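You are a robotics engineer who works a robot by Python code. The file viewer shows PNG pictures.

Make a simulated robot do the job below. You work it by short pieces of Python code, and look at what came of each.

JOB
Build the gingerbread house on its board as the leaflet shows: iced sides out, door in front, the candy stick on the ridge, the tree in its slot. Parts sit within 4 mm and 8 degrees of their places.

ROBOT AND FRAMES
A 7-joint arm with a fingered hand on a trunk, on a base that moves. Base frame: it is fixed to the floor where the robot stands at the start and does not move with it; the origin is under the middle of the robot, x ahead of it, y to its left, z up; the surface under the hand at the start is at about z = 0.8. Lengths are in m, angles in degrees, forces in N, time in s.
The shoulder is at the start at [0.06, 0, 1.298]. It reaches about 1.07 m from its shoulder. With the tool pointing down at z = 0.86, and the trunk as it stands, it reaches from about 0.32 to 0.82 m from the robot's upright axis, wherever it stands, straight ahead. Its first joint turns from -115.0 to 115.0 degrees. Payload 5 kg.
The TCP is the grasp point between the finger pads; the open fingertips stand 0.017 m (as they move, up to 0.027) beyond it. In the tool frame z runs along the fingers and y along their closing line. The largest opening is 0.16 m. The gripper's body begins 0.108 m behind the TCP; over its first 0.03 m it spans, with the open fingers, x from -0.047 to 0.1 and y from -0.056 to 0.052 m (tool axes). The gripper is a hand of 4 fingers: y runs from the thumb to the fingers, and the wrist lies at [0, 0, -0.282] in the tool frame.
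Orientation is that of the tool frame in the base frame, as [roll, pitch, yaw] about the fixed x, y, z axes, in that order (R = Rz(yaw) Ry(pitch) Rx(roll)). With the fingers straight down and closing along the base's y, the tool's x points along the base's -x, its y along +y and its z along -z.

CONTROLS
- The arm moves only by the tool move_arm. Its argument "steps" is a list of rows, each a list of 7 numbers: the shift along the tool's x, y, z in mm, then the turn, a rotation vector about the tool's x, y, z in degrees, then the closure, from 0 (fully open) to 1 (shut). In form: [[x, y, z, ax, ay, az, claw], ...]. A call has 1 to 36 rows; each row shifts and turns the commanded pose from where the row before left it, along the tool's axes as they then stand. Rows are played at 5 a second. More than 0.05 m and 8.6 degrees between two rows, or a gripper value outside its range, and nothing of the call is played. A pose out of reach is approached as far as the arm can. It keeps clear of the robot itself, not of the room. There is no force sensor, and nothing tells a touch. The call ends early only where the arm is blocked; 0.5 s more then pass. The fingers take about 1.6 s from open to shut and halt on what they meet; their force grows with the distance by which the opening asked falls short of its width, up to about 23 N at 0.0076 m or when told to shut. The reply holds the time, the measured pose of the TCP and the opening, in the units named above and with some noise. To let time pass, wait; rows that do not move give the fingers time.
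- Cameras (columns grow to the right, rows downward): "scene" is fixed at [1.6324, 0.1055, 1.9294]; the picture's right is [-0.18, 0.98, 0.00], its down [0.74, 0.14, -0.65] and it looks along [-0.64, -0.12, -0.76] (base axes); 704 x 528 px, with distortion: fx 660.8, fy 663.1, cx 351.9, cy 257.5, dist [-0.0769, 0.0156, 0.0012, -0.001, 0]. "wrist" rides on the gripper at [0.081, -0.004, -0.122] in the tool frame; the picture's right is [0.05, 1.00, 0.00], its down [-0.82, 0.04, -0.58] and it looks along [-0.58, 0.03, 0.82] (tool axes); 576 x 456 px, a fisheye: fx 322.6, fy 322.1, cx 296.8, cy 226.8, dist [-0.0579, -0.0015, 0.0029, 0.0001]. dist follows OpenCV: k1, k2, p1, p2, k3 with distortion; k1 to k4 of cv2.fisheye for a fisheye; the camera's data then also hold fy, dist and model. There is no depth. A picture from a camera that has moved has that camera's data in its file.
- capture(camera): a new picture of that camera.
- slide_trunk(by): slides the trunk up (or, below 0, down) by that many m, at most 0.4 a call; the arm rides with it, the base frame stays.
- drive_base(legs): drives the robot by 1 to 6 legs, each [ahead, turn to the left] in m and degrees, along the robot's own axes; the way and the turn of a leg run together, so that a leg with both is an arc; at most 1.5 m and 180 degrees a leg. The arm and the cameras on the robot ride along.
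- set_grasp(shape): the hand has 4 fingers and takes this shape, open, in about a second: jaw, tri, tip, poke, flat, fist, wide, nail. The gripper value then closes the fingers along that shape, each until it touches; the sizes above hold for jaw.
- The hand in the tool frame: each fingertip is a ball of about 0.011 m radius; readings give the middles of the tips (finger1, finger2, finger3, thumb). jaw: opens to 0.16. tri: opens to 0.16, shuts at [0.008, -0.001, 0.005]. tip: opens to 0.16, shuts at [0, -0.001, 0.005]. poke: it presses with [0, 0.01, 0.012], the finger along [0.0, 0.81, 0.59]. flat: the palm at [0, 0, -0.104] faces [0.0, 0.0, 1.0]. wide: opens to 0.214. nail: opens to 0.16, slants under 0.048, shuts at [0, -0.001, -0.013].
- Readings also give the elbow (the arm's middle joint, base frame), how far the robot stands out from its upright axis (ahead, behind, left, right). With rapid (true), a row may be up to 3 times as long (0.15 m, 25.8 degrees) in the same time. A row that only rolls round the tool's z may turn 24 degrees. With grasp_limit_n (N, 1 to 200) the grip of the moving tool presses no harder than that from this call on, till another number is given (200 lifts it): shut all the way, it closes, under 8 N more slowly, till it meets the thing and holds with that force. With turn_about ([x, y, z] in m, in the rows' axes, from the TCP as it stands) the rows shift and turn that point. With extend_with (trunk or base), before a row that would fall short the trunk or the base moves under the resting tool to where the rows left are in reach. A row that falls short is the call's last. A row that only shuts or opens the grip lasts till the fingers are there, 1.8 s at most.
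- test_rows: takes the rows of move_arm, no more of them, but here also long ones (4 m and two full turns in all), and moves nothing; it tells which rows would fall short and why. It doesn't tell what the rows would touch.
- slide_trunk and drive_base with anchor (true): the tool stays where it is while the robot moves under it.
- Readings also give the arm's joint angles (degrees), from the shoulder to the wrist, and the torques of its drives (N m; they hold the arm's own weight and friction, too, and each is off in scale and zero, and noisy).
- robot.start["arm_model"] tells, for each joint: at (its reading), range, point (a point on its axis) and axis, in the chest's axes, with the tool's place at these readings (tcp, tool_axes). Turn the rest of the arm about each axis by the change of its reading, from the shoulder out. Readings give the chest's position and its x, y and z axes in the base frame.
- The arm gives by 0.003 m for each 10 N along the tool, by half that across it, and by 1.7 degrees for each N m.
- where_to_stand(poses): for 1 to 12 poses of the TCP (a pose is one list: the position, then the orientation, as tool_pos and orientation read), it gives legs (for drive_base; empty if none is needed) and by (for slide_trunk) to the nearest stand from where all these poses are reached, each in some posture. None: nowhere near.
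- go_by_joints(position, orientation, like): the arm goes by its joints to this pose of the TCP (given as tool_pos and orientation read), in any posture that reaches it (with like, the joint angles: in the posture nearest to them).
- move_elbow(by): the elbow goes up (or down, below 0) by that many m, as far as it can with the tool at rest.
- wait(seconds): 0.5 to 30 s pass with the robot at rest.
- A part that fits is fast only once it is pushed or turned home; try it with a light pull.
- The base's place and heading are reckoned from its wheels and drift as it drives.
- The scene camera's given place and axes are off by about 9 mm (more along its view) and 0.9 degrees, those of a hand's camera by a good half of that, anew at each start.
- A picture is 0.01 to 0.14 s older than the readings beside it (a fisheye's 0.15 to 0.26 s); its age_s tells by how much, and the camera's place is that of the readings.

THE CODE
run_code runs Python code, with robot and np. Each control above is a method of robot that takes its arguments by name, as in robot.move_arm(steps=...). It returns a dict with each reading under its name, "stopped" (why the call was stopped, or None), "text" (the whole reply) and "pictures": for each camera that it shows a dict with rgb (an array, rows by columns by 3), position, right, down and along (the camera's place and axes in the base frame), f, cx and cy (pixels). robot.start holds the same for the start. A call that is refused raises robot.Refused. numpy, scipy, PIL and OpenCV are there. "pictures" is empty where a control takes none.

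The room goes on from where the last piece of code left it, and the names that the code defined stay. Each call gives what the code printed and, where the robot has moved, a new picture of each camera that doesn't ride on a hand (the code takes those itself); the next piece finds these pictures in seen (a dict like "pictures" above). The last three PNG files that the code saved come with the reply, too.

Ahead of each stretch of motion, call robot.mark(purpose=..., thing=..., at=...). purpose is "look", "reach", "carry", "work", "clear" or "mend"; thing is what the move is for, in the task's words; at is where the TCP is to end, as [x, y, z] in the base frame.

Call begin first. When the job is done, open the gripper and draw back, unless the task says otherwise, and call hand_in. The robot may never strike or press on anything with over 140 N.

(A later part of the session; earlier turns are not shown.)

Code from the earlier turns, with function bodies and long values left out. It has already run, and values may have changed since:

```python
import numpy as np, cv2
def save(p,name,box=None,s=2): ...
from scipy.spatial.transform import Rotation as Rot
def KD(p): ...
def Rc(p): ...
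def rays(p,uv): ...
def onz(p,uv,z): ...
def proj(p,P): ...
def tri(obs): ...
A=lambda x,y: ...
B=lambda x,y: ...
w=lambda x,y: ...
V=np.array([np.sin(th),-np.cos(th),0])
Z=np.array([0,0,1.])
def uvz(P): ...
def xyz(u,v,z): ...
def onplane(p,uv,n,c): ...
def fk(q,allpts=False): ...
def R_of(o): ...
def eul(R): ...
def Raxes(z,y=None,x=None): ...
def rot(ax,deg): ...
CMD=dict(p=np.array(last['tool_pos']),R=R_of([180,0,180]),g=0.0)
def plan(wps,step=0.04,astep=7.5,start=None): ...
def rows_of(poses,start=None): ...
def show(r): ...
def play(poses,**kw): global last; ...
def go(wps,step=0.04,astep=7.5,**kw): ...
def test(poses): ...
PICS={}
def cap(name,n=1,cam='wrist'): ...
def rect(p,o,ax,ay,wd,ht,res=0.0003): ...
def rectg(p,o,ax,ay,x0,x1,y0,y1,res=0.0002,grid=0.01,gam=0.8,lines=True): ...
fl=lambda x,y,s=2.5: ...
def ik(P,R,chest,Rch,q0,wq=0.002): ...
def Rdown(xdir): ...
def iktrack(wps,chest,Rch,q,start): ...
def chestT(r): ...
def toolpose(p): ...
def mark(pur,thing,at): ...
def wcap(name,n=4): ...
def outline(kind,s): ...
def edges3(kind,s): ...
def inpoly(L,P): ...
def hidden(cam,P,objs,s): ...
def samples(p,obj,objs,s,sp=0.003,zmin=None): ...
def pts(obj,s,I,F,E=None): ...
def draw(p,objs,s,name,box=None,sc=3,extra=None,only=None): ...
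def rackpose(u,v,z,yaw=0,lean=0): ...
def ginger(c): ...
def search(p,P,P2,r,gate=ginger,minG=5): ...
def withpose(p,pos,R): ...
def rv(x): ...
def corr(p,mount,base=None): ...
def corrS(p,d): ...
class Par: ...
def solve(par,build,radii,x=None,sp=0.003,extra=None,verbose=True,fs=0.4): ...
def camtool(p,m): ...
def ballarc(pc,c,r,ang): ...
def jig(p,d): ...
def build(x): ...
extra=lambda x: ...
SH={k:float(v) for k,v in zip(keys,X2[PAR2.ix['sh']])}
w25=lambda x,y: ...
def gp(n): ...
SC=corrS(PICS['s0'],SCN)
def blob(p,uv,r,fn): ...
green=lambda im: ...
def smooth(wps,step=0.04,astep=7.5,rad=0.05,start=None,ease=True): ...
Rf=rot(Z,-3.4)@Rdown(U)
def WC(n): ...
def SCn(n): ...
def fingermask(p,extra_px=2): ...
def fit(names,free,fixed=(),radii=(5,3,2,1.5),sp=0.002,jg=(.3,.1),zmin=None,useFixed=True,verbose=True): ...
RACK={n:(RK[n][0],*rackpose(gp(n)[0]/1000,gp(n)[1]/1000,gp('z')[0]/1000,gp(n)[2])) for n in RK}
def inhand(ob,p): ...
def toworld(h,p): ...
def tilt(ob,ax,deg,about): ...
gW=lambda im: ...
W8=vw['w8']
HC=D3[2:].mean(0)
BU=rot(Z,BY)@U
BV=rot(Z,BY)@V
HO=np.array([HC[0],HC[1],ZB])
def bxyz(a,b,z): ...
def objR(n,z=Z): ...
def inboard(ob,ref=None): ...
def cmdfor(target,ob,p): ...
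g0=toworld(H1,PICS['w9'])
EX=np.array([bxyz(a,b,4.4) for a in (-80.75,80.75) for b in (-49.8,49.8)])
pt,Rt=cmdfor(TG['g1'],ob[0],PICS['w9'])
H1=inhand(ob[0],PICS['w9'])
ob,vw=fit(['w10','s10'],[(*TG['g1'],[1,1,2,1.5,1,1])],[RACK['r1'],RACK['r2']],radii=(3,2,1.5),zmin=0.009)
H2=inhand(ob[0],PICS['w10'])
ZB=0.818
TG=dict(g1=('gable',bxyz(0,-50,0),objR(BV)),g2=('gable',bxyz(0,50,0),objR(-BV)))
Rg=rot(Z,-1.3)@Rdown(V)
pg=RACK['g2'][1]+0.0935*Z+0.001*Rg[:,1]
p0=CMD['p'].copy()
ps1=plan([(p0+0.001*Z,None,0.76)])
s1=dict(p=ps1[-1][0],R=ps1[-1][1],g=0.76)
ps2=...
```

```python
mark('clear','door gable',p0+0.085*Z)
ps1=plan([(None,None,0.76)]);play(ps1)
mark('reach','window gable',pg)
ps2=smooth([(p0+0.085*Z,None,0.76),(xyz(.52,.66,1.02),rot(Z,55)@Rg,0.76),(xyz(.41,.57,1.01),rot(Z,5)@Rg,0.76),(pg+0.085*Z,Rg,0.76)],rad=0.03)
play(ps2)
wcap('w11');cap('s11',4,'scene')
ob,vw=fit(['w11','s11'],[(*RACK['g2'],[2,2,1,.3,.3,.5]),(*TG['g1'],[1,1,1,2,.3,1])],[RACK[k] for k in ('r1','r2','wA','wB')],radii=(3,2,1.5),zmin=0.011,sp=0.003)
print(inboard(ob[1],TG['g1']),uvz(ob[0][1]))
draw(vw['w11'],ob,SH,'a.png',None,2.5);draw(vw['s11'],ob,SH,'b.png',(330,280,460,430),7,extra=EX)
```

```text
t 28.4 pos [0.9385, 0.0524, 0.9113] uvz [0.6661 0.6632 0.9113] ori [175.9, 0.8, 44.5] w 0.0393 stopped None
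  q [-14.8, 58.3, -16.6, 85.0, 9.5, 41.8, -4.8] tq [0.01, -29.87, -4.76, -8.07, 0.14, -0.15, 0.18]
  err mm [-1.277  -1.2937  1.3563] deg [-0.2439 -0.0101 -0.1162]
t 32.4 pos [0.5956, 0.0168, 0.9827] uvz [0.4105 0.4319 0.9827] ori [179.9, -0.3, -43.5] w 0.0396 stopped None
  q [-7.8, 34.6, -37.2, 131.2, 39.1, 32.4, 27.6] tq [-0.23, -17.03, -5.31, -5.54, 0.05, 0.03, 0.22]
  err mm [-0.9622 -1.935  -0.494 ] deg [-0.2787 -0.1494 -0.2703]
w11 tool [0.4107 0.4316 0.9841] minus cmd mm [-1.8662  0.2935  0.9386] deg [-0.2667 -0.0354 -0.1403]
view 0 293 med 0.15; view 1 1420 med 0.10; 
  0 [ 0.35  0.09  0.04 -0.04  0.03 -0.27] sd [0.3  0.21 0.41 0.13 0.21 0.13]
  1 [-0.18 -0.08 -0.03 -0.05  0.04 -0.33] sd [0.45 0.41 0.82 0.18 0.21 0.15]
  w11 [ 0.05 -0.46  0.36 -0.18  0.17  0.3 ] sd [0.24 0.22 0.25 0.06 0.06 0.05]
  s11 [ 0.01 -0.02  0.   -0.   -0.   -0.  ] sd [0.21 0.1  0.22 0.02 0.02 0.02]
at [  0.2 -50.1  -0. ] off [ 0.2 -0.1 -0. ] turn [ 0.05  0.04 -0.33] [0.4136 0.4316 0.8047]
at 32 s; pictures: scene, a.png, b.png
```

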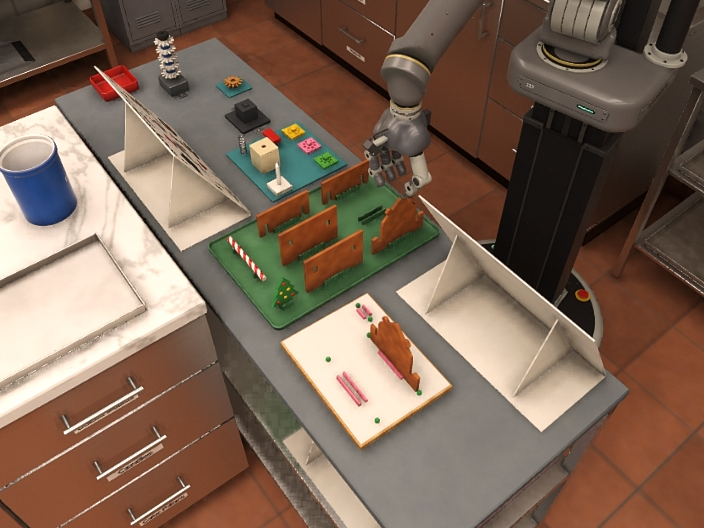

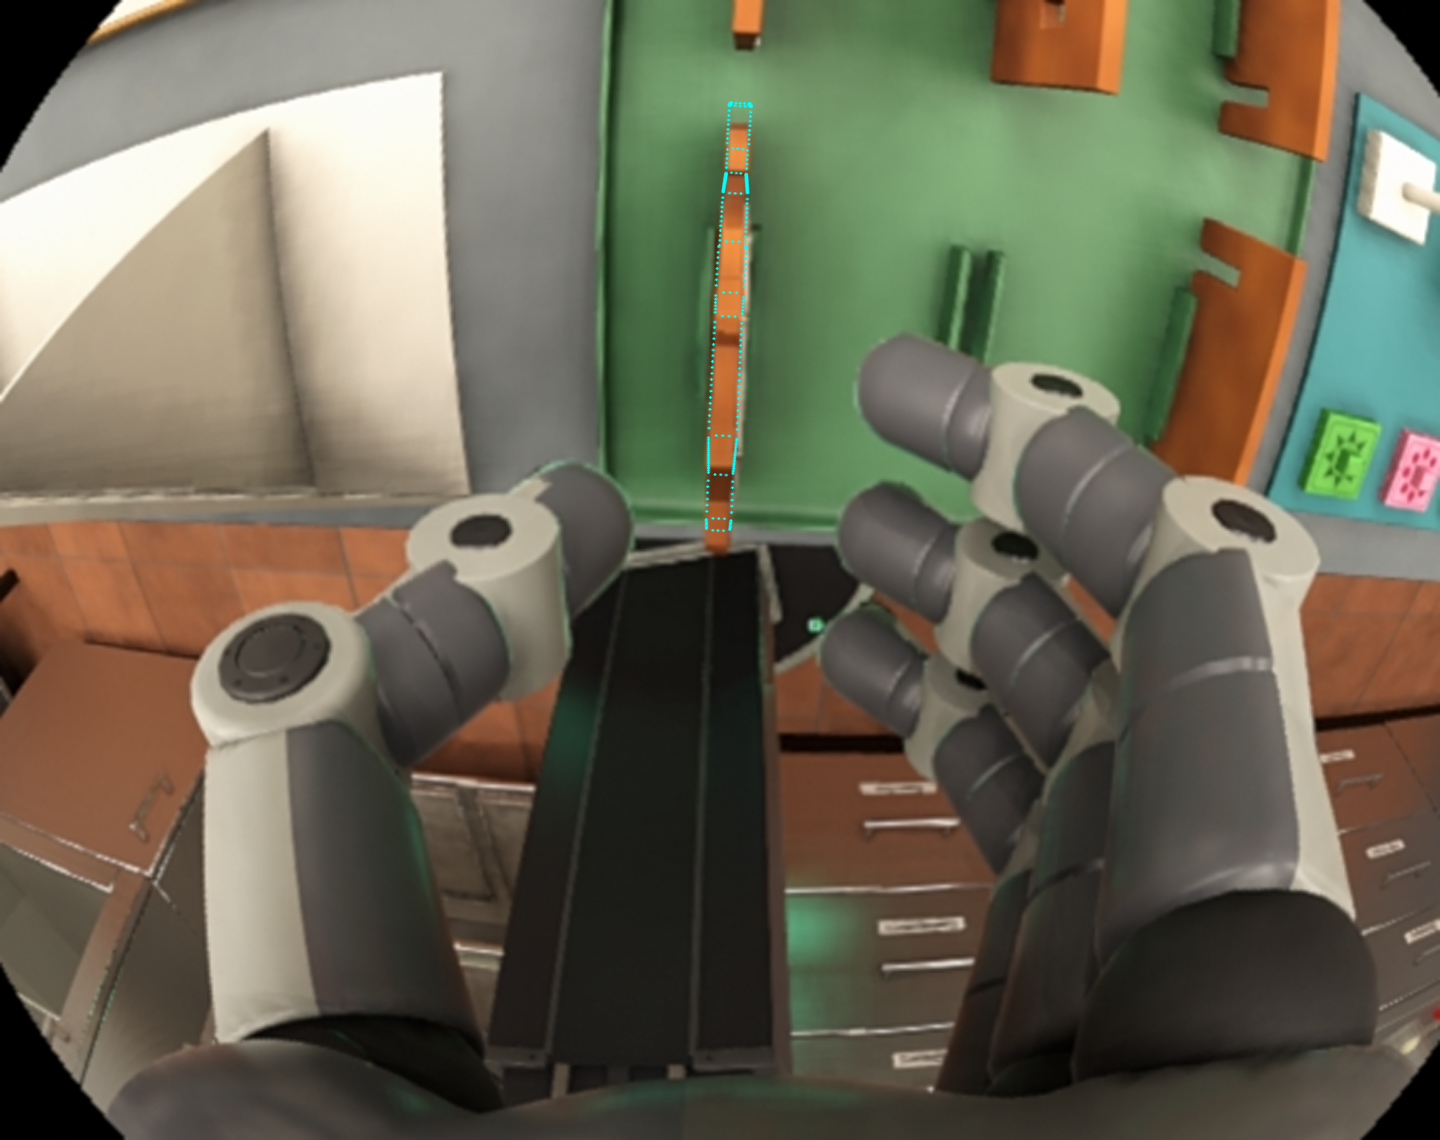

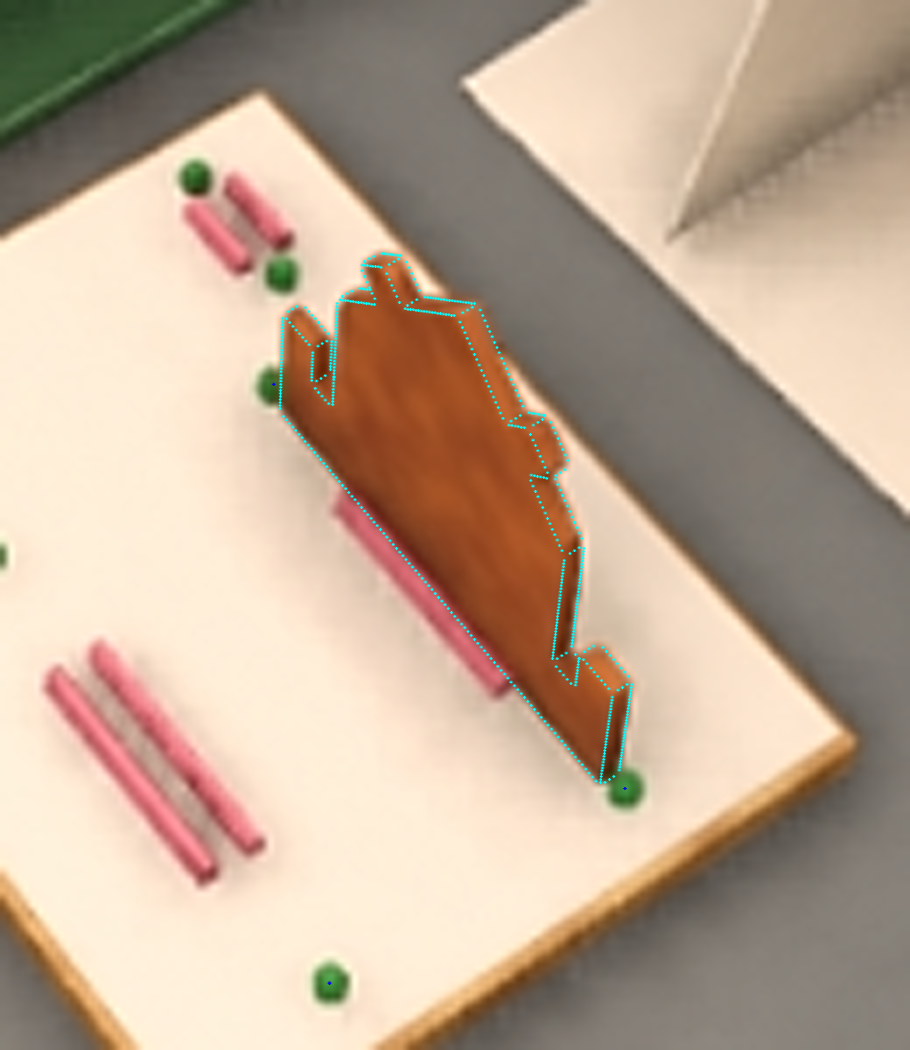

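```python
last=robot.wait(seconds=0.5);wcap('w11')
G1=ob[1]
ob,vw=fit(['w11','s11'],[(*RACK['g2'],[2,2,1,.3,.3,.5])],[RACK[k] for k in ('r1','r2','wA','wB')],radii=(4,3,2,1.5),zmin=0.011,sp=0.003)
print(uvz(ob[0][1]))
draw(vw['w11'],ob+[RACK[k] for k in ('r1','r2','wA','wB')],SH,'a.png',(200,0,576,260),3.5)
```

```text
w11 tool [0.4123 0.4311 0.9831] minus cmd mm [-0.3078 -0.1669 -0.0742] deg [ 0.0116  0.1327 -0.1415]
view 0 532 med 0.16; view 1 1177 med 0.09; 
  0 [ 0.83  0.78  1.1  -0.06  0.02 -0.09] sd [0.24 0.19 0.39 0.12 0.2  0.12]
  w11 [ 0.43 -1.71  0.2  -0.43 -0.1   0.15] sd [0.21 0.2  0.23 0.06 0.06 0.04]
  s11 [ 0.02 -0.    0.02 -0.   -0.   -0.  ] sd [0.21 0.1  0.22 0.02 0.02 0.02]
[0.4143 0.4322 0.8058]
at 33 s; pictures: scene, a.png
```

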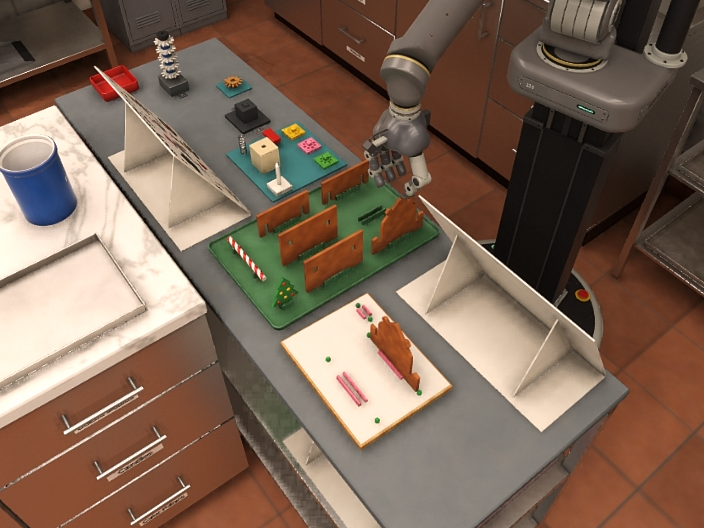

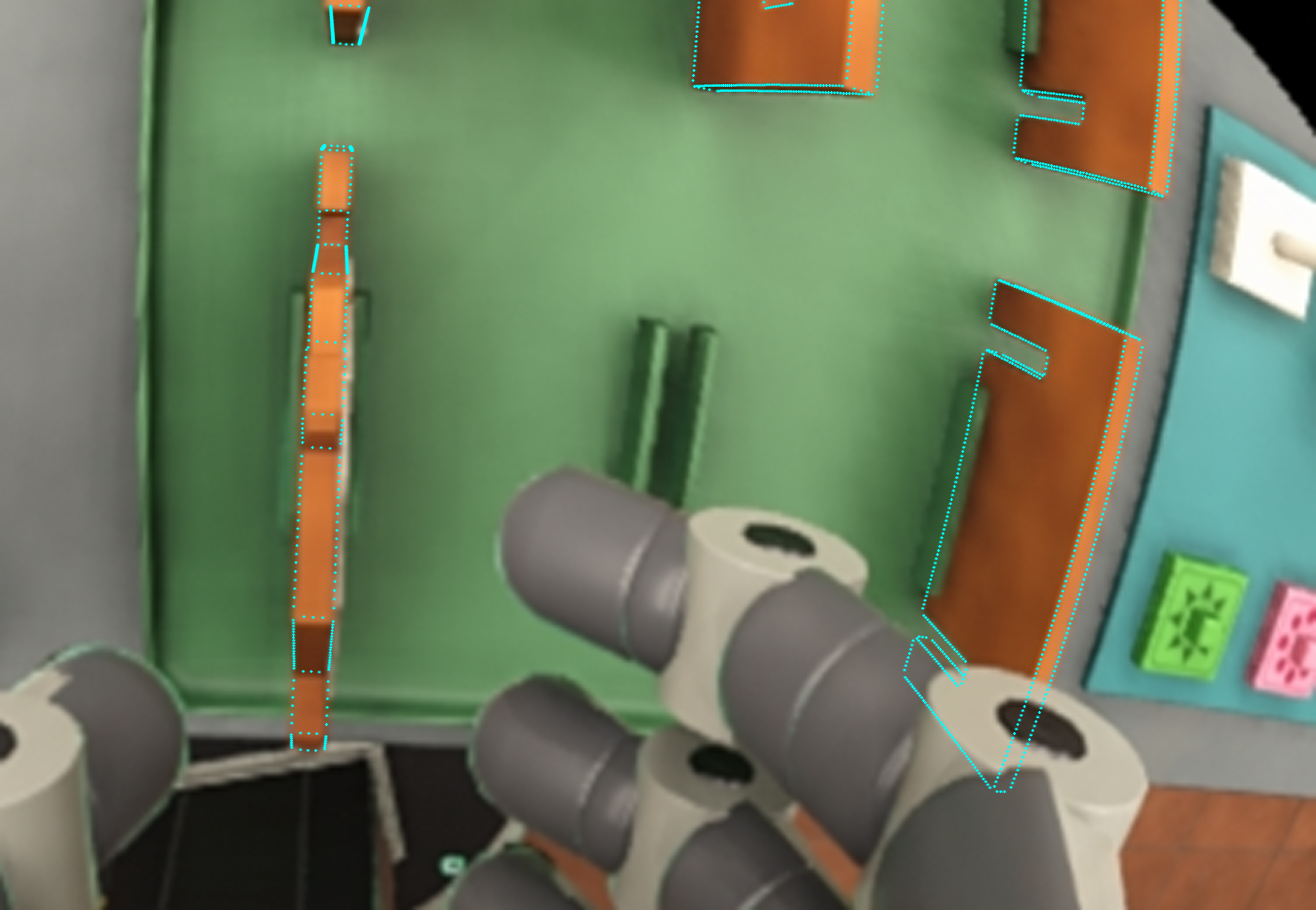

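```python
def wcap(name,n=4,settle=True):
    global last
    if settle: last=robot.wait(seconds=0.5)
    p=cap(name,n);tp,tR=toolpose(p)
    print(name,'tool',uvz(tp),'minus cmd mm',uvz(tp-CMD['p'])*1000,'deg',uvz(np.degrees(Rot.from_matrix(tR@CMD['R'].T).as_rotvec())),'w',last['width']);return p
pg=xyz(.4142,.4306,.898)
mark('reach','window gable',pg)
go([(pg+0.04*Z,Rg,0.78,0.025),(pg+0.008*Z,Rg,0.8,0.02),(pg,Rg,0.8),(None,None,1.0)],grasp_limit_n=12)
print(last['fingertips'],last['width'])
wcap('w12',settle=False)
save(PICS['w12'],'a.png',(150,0,500,330),2.5)
```

```text
t 36.1 pos [0.5973, 0.021, 0.8989] uvz [0.4148 0.4303 0.8989] ori [180.0, 0.1, -43.3] w 0.004 stopped None
  q [3.9, 44.7, -22.9, 128.4, 55.4, 21.2, 18.5] tq [0.17, -20.11, -4.4, -3.28, 0.22, -0.09, 0.21]
  err mm [0.1724 0.5875 0.9   ] deg [ 0.0685  0.0728 -0.07  ]
[[0.0301, 0.0105, 0.006], [-0.0002, 0.0102, 0.0061], [-0.0299, 0.0095, 0.0065], [0.0002, -0.0168, 0.0049]] 0.004
w12 tool [0.4154 0.4312 0.8999] minus cmd mm [1.1568 0.6426 1.8717] deg [-0.0235  0.0811 -0.1028] w 0.004
at 36 s; pictures: scene, a.png
```

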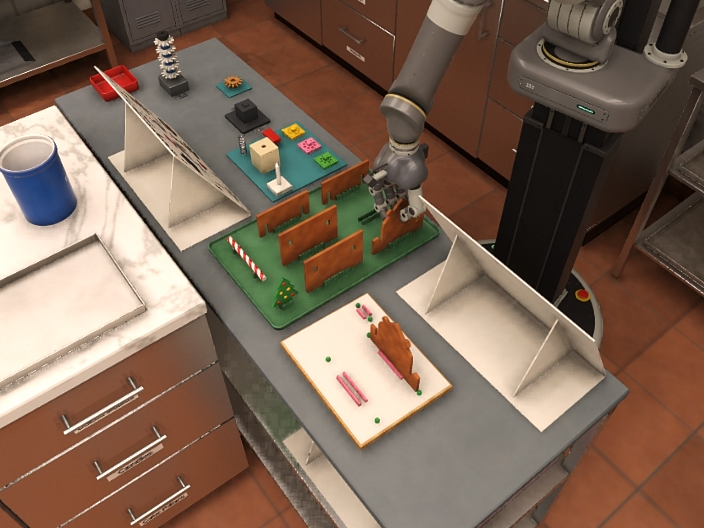

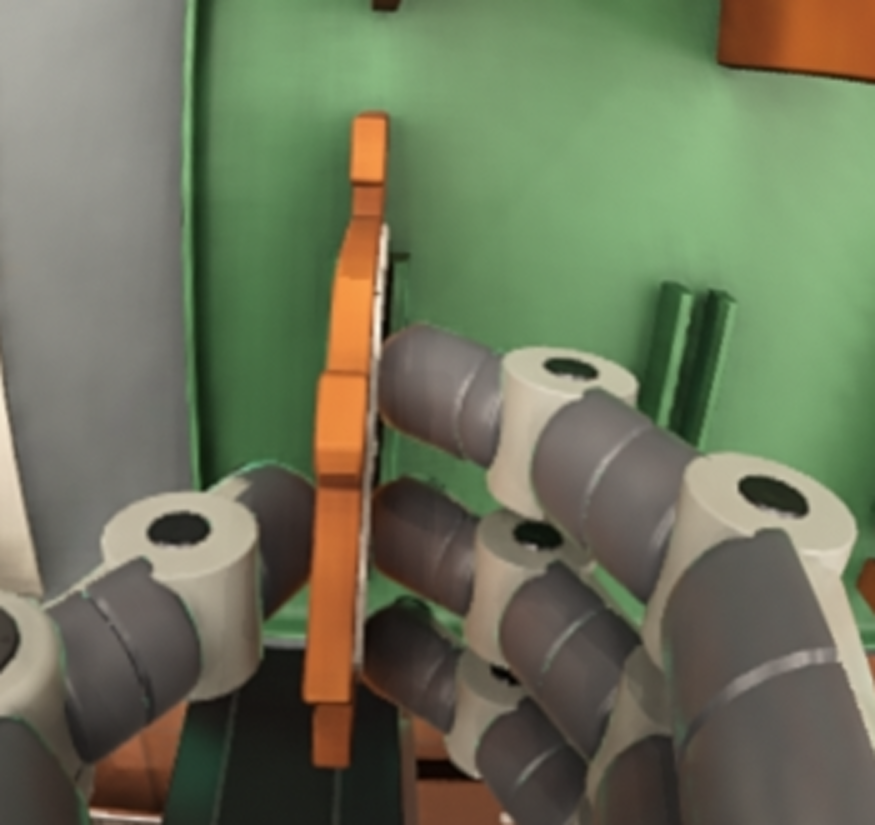

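```python
H=inhand(RACK['g2'],PICS['w12'])
mark('carry','window gable',bxyz(0,50,94))
ps=smooth([(CMD['p']+0.145*Z,None,1),(xyz(.415,.62,1.045),rot(Z,-50)@Rf,1),(xyz(.52,.75,1.035),Rf,1),(bxyz(-8,51,165),Rf,1),(bxyz(2,51,94+25),Rf,1)],rad=0.03)
play(ps)
wcap('w13');cap('s13',4,'scene');print(last['fingertips'])
g0=toworld(H,PICS['w13'])
draw(WC('w13'),[g0,G1],SH,'a.png',(100,0,500,380),3,extra=EX);draw(SCn('s13'),[g0,G1],SH,'b.png',(320,300,450,440),7,extra=EX)
```

```text
t 41.0 pos [1.0111, -0.0157, 0.9385] uvz [0.664  0.7627 0.9385] ori [180.0, -0.1, 44.6] w 0.0039 stopped None
  q [-7.9, 71.1, -17.5, 51.6, 0.1, 70.0, -11.5] tq [0.41, -34.48, -4.01, -10.15, 0.2, -0.1, 0.18]
  err mm [-0.3785  2.599   1.5   ] deg [ 0.0703 -0.0712 -0.07  ]
w13 tool [0.6638 0.7625 0.9392] minus cmd mm [ 1.4828 -2.1831  2.2486] deg [-0.1542  0.1822  0.0081] w 0.0039
[[0.0289, 0.0092, 0.007], [-0.0002, 0.0102, 0.0061], [-0.0299, 0.0095, 0.0065], [-0.0003, -0.016, 0.0032]]
at 41 s; pictures: scene, a.png, b.png
```

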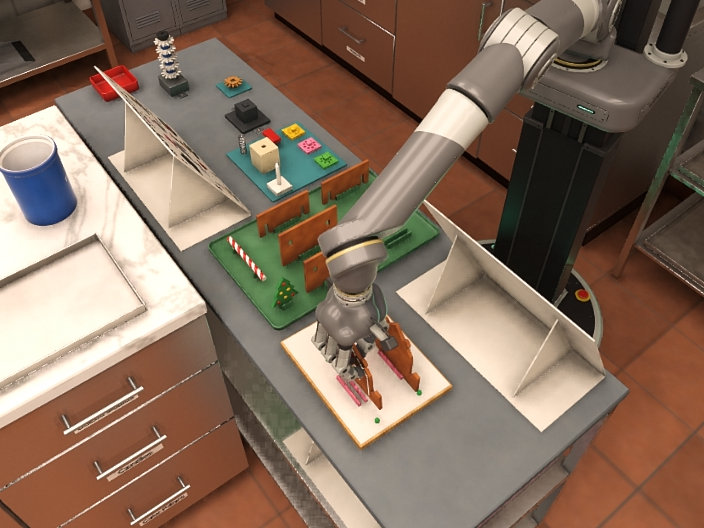

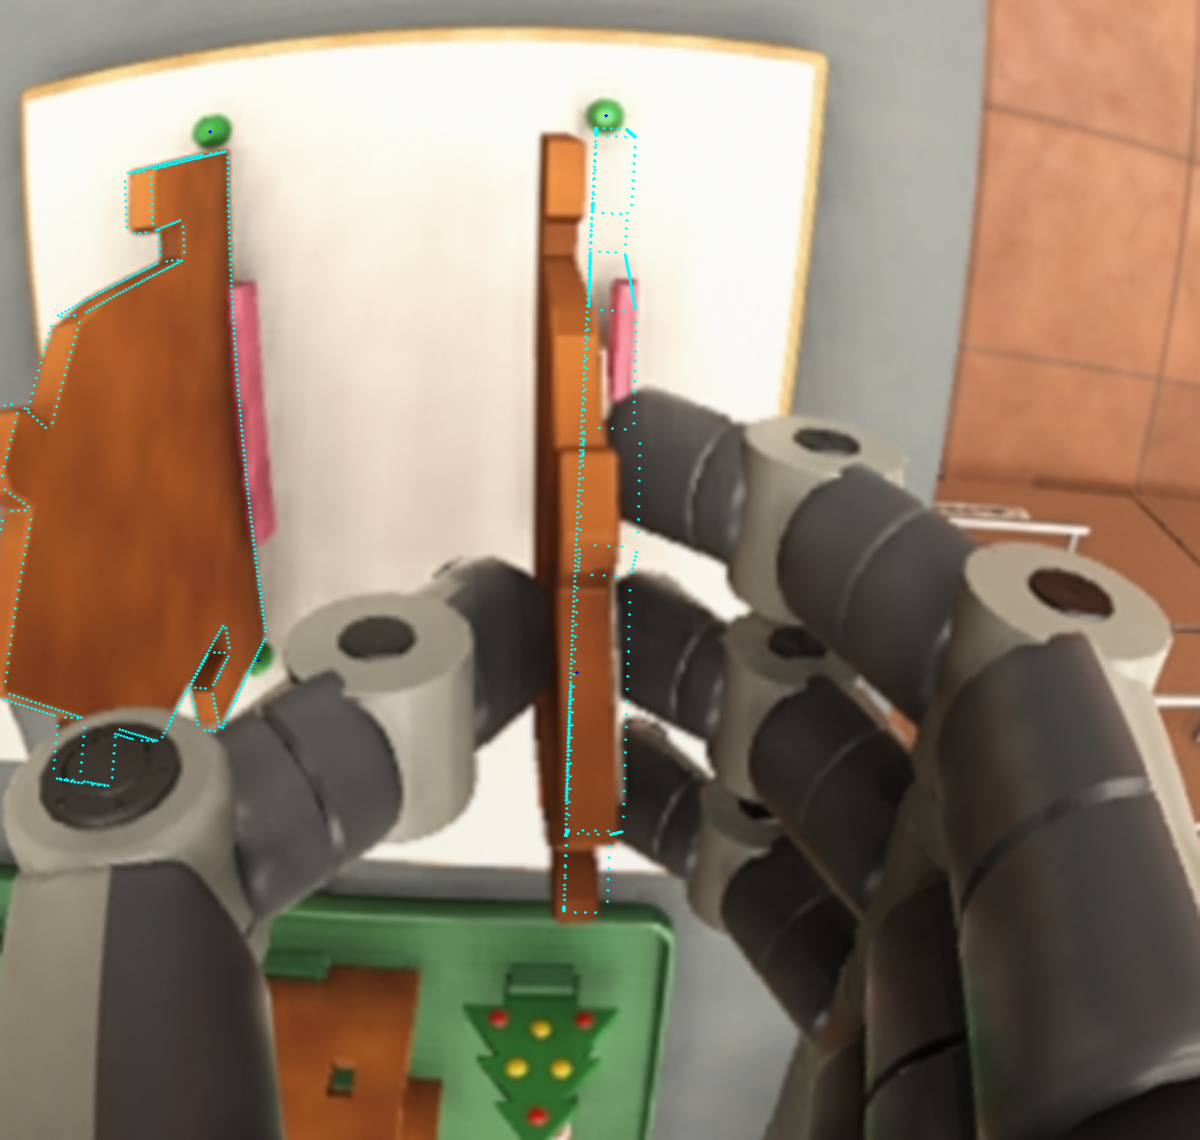

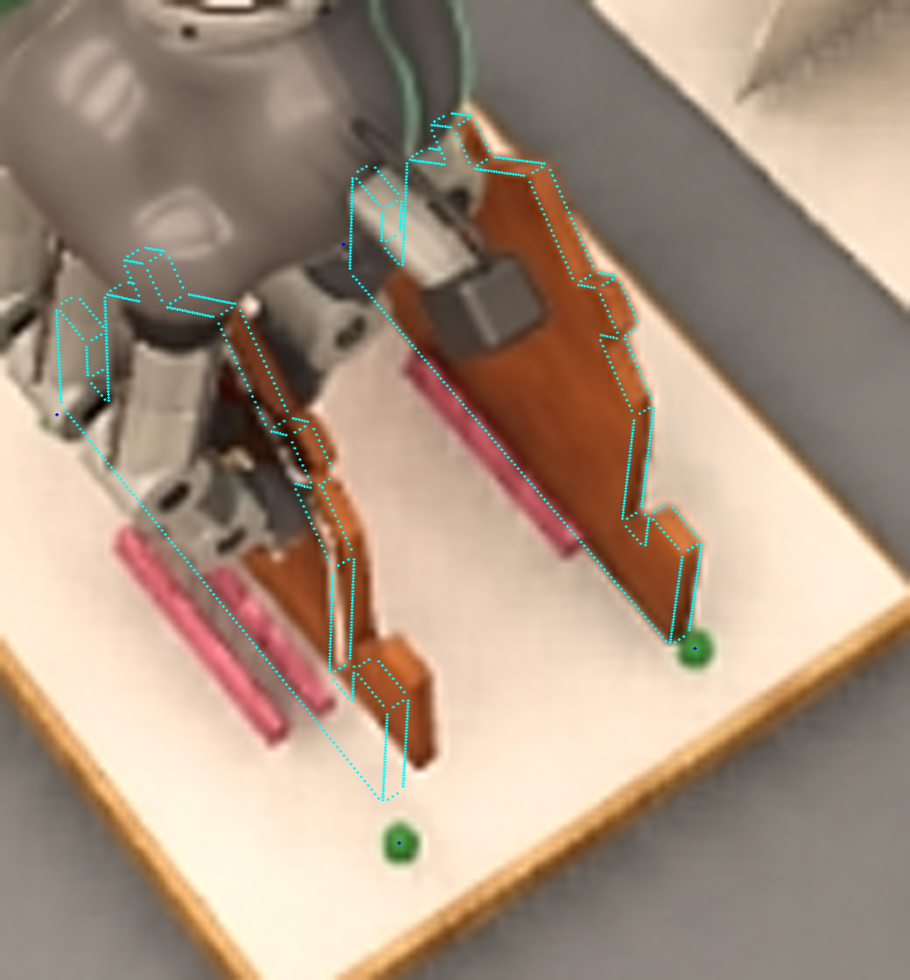

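```python
def handtilt(h,rvec,shift=(0,0,0),about=(0,0,0.005)):
    D=rv(np.array(rvec,float));a=np.array(about);return (h[0],a+D@(h[1]-a)+np.array(shift)/1000,D@h[2])
g0=toworld(handtilt(H,[6,0,-1.2],[-.5,-3.8,0]),PICS['w13'])
ob,vw=fit(['w13','s13'],[(*g0,[2,2,2,3,1.5,1.5])],[G1,RACK['r2']],radii=(4,3,2,1.5),zmin=0.009,jg=(.6,.2))
print(inboard(ob[0],TG['g2']));H1=inhand(ob[0],PICS['w13'])
draw(vw['w13'],ob+[G1],SH,'a.png',(100,0,500,380),3,extra=EX);draw(vw['s13'],ob+[G1],SH,'b.png',(320,300,450,440),7,extra=EX)
pt,Rt=cmdfor(TG['g2'],ob[0],PICS['w13']);print(uvz(pt),eul(Rt));test(plan([(pt+0.011*Z,Rt,1,0.012)]))
```

```text
view 0 813 med 0.18; view 1 647 med 0.14; 
  0 [-1.35 -0.3   0.73 -1.43  0.01 -0.34] sd [0.18 0.1  0.33 0.07 0.16 0.05]
  w13 [-0.08  0.31 -0.11 -0.11  0.1   0.22] sd [0.12 0.09 0.16 0.05 0.05 0.03]
  s13 [ 0.05  0.05 -0.09  0.    0.   -0.  ] sd [0.19 0.1  0.24 0.02 0.02 0.02]
at [ 1.9 39.5 26.9] off [  1.9 -10.5  26.9] turn [4.34 0.17 1.03]
[0.6603 0.7681 0.9107] [175.6559   0.1294  43.6375]
every row is in reach
fingertips at the last pose, as now bent (base frame): [[1.04, -0.009, 0.915], [1.019, -0.03, 0.917], [0.998, -0.051, 0.917], [1.002, -0.012, 0.918]]
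at 41 s; pictures: scene, a.png, b.png
```

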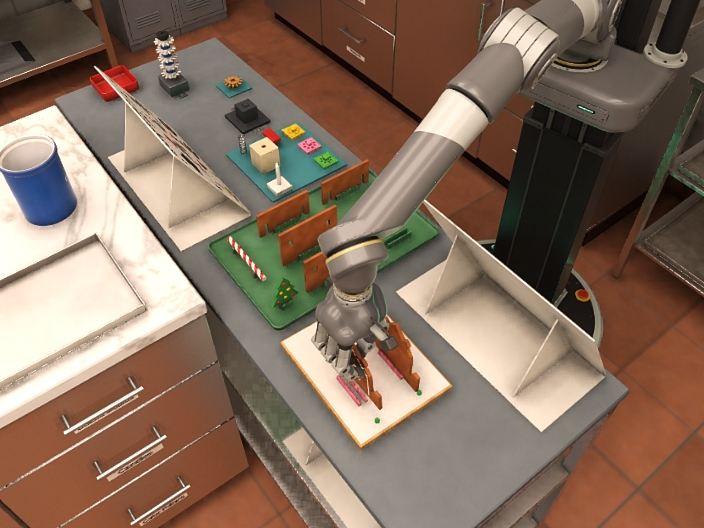

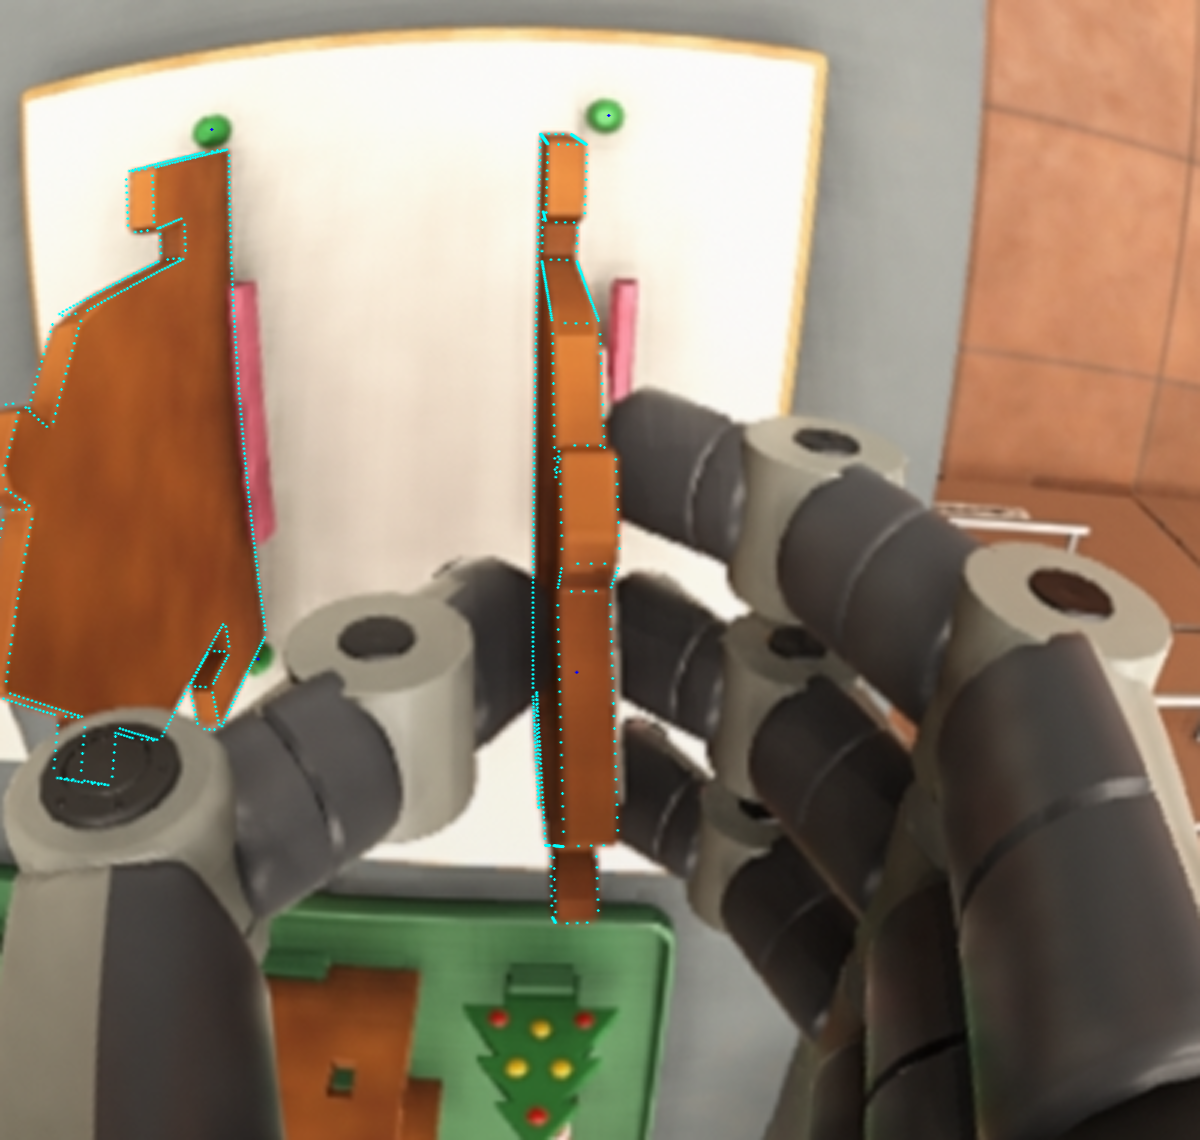

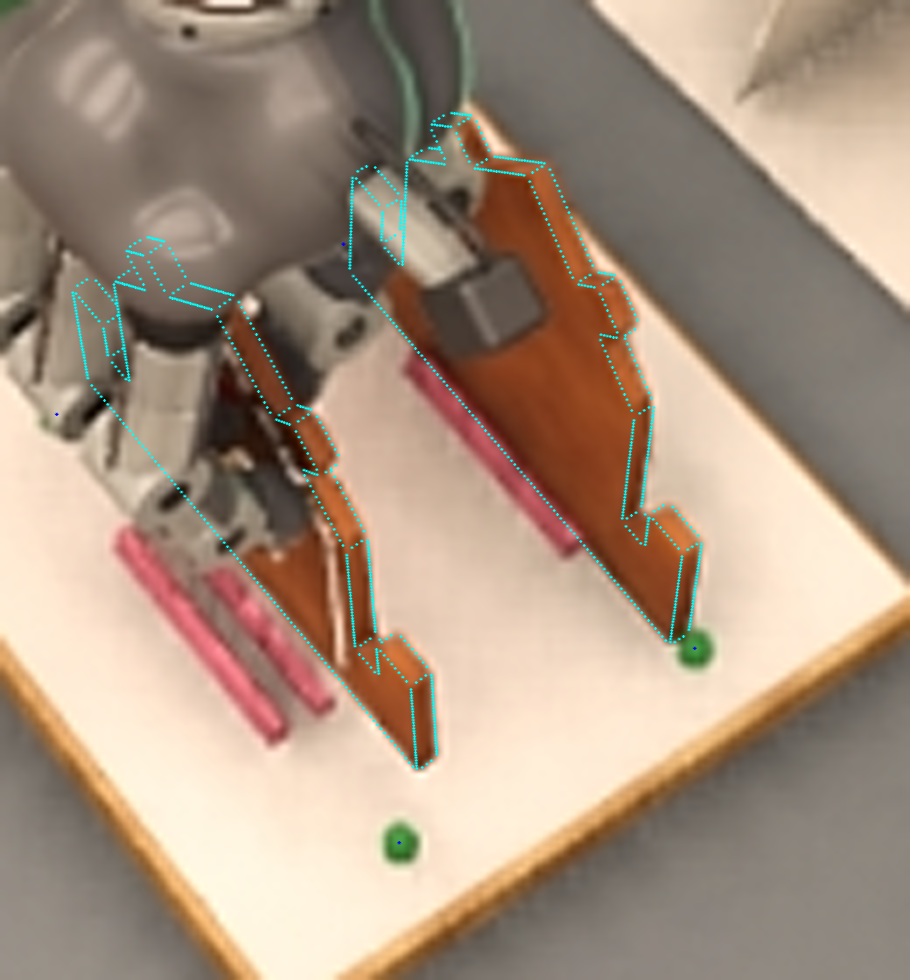

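```python
mark('carry','window gable',pt)
go([(pt+0.011*Z,Rt,1,0.008)])
wcap('w14');cap('s14',4,'scene')
ob,vw=fit(['w14','s14'],[(*toworld(H1,PICS['w14']),[1,1,1,1.5,1,1])],[G1,RACK['r2']],radii=(3,2,1.5),zmin=0.009,jg=(.6,.2))
print(inboard(ob[0],TG['g2']))
draw(vw['w14'],ob+[G1],SH,'a.png',(100,0,500,380),3,extra=EX)
```

```text
t 42.3 pos [1.0121, -0.0224, 0.9238] uvz [0.6596 0.7679 0.9238] ori [175.5, 0.2, 43.6] w 0.0039 stopped None
  q [-9.8, 69.7, -19.2, 57.8, 4.9, 59.9, -8.4] tq [-0.04, -33.35, -4.71, -10.77, 0.06, -0.06, 0.18]
  err mm [-0.563  -0.4224  2.093 ] deg [-0.1615 -0.0564 -0.0371]
w14 tool [0.6609 0.7673 0.9236] minus cmd mm [ 0.6013 -0.7958  1.8481] deg [-0.223  -0.1942 -0.139 ] w 0.0039
view 0 775 med 0.19; view 1 652 med 0.12; 
  0 [-0.18  0.52 -0.43  0.26 -0.19  0.07] sd [0.16 0.1  0.32 0.07 0.16 0.05]
  w14 [-0.57  0.36 -0.56 -0.01  0.04  0.3 ] sd [0.11 0.08 0.14 0.05 0.05 0.03]
  s14 [-0.    0.05 -0.08 -0.    0.   -0.  ] sd [0.19 0.1  0.24 0.02 0.02 0.02]
at [-1.4 50.9 10.4] off [-1.4  0.9 10.4] turn [ 0.18 -0.18 -0.09]
at 43 s; pictures: scene, a.png
```

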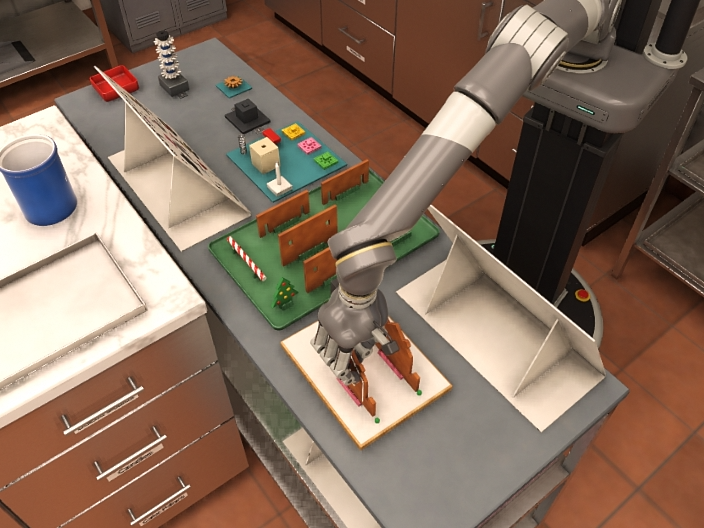

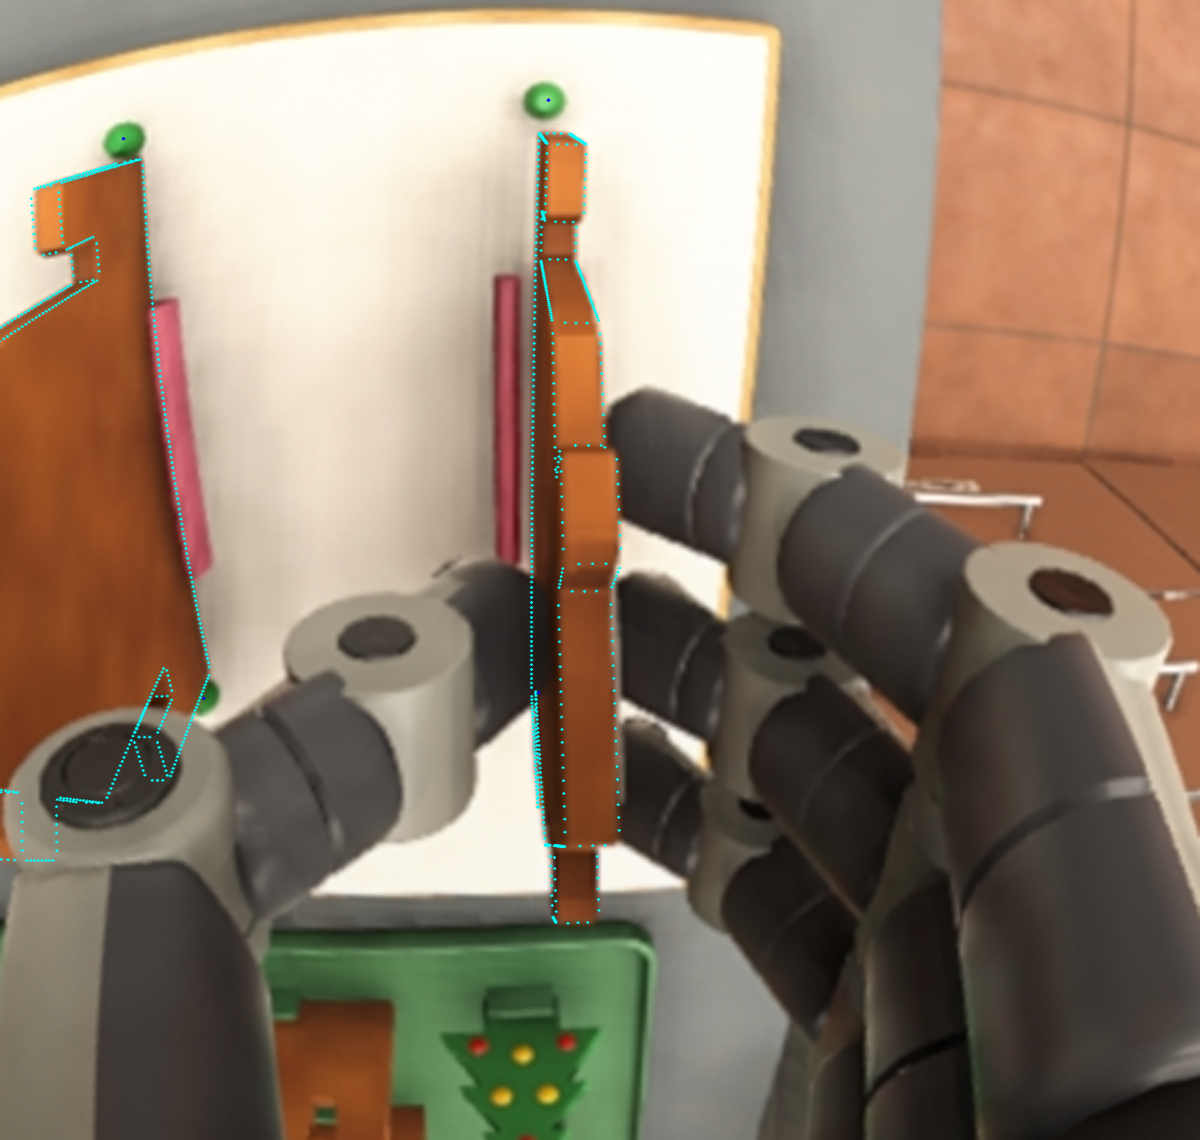

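```python
pt,Rt=cmdfor(TG['g2'],ob[0],PICS['w14']);pt=pt-0.0003*BV;H1=inhand(ob[0],PICS['w14'])
go([(pt+0.008*Z,Rt,1,0.005),(pt-0.0005*Z,Rt,1,0.005)])
wcap('w15');cap('s15',4,'scene')
ob,vw=fit(['w15','s15'],[(*TG['g2'],[1,1,2,1.5,1,1])],[G1,RACK['r2']],radii=(3,2,1.5),zmin=0.009,jg=(.6,.2))
print(inboard(ob[0],TG['g2']))
draw(vw['w15'],ob+[G1],SH,'a.png',(100,0,500,380),3,extra=EX);draw(vw['s15'],ob+[G1],SH,'b.png',(320,300,450,440),7,extra=EX)
```

```text
t 43.6 pos [1.0122, -0.0221, 0.9126] uvz [0.6599 0.7678 0.9126] ori [175.5, 0.2, 43.7] w 0.0039 stopped None
  q [-9.7, 70.9, -19.0, 57.2, 5.2, 59.1, -8.1] tq [0.38, -31.89, -3.88, -9.81, 0.26, -0.18, 0.21]
  err mm [-0.2174 -1.9974  1.7358] deg [-0.1631  0.1947 -0.0294]
w15 tool [0.6602 0.7677 0.9134] minus cmd mm [-1.327   1.0923  2.51  ] deg [ 0.0668 -0.2465 -0.1716] w 0.0039
view 0 547 med 0.18; view 1 614 med 0.13; 
  0 [-1.75  0.84 -6.79 -1.25 -1.63  0.51] sd [0.2  0.13 0.66 0.1  0.21 0.08]
  w15 [-0.21  1.87 -0.33 -0.02 -0.15  0.19] sd [0.11 0.11 0.19 0.05 0.05 0.03]
  s15 [-0.04  0.04 -0.08 -0.   -0.   -0.  ] sd [0.2  0.1  0.24 0.02 0.02 0.02]
at [-0.  50.5 -6.8] off [-0.   0.5 -6.8] turn [-1.25  1.63  0.51]
at 44 s; pictures: scene, a.png, b.png
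```

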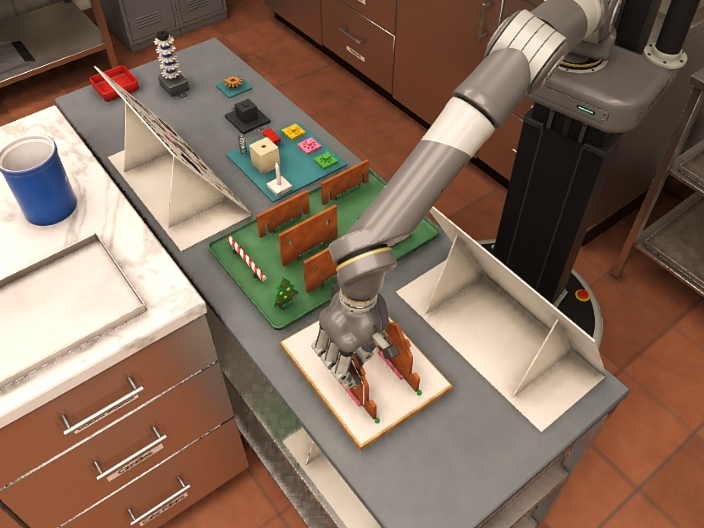

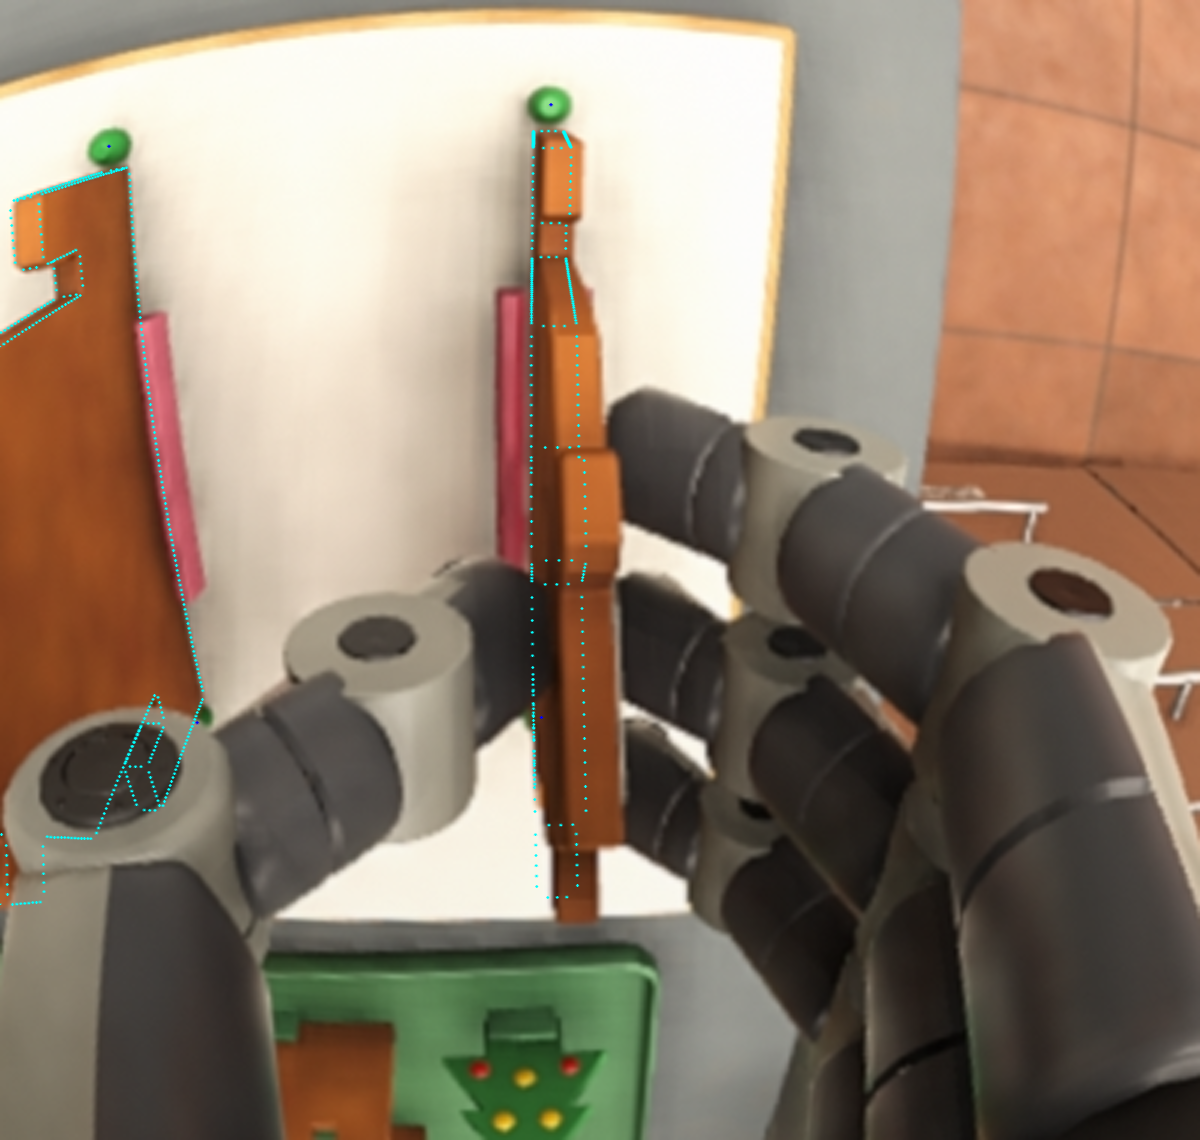

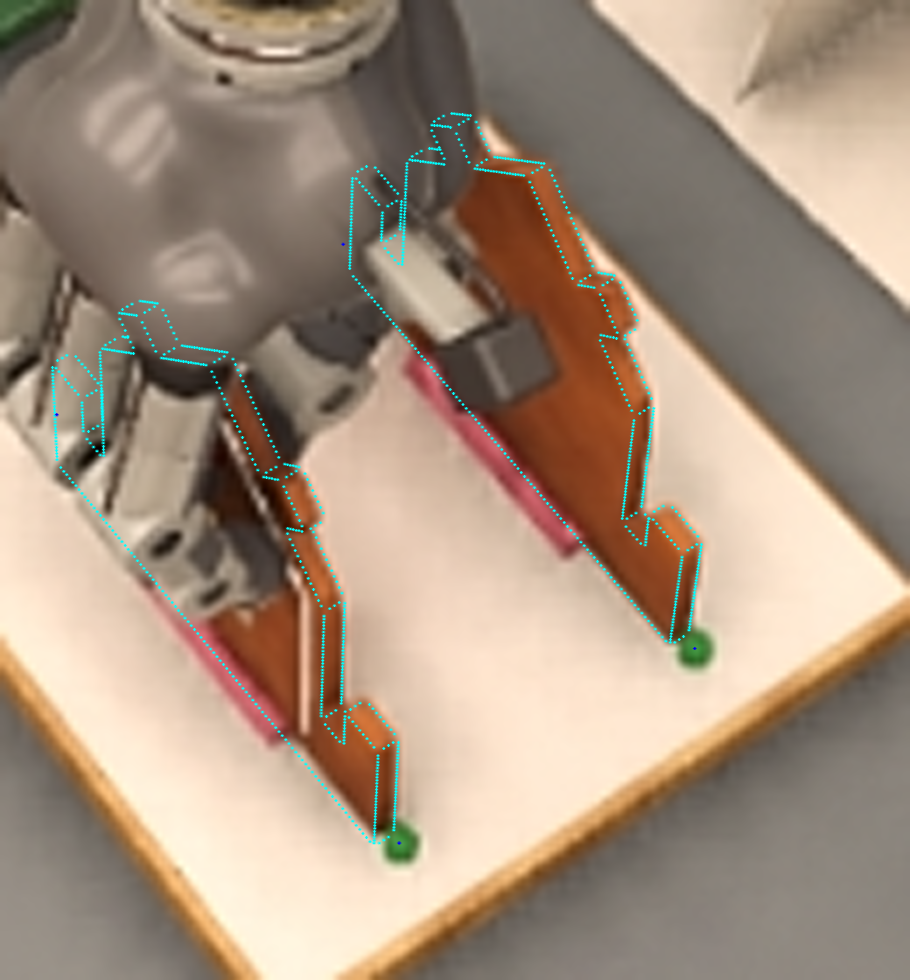

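```python
ob,vw=fit(['w15','s15'],[(*toworld(H1,PICS['w15']),[1,1,1.5,1.5,1,1])],[G1,RACK['r2']],radii=(3,2,1.5),zmin=0.009,jg=(.6,.2))
print(inboard(ob[0],TG['g2']))
draw(vw['w15'],ob+[G1],SH,'a.png',(100,0,500,380),3,extra=EX)
```

```text
view 0 731 med 0.17; view 1 616 med 0.11; 
  0 [ 1.66  1.35 -0.3   0.26 -0.35 -0.01] sd [0.16 0.09 0.33 0.07 0.15 0.06]
  w15 [-0.41  2.26 -0.92 -0.19 -0.12  0.26] sd [0.1  0.07 0.13 0.04 0.05 0.03]
  s15 [-0.05 -0.01 -0.08  0.   -0.   -0.01] sd [0.19 0.1  0.24 0.02 0.02 0.02]
at [ 0.1 49.6 -0.1] off [ 0.1 -0.4 -0.1] turn [ 0.54  0.28 -0.04]
at 44 s; pictures: a.png
```

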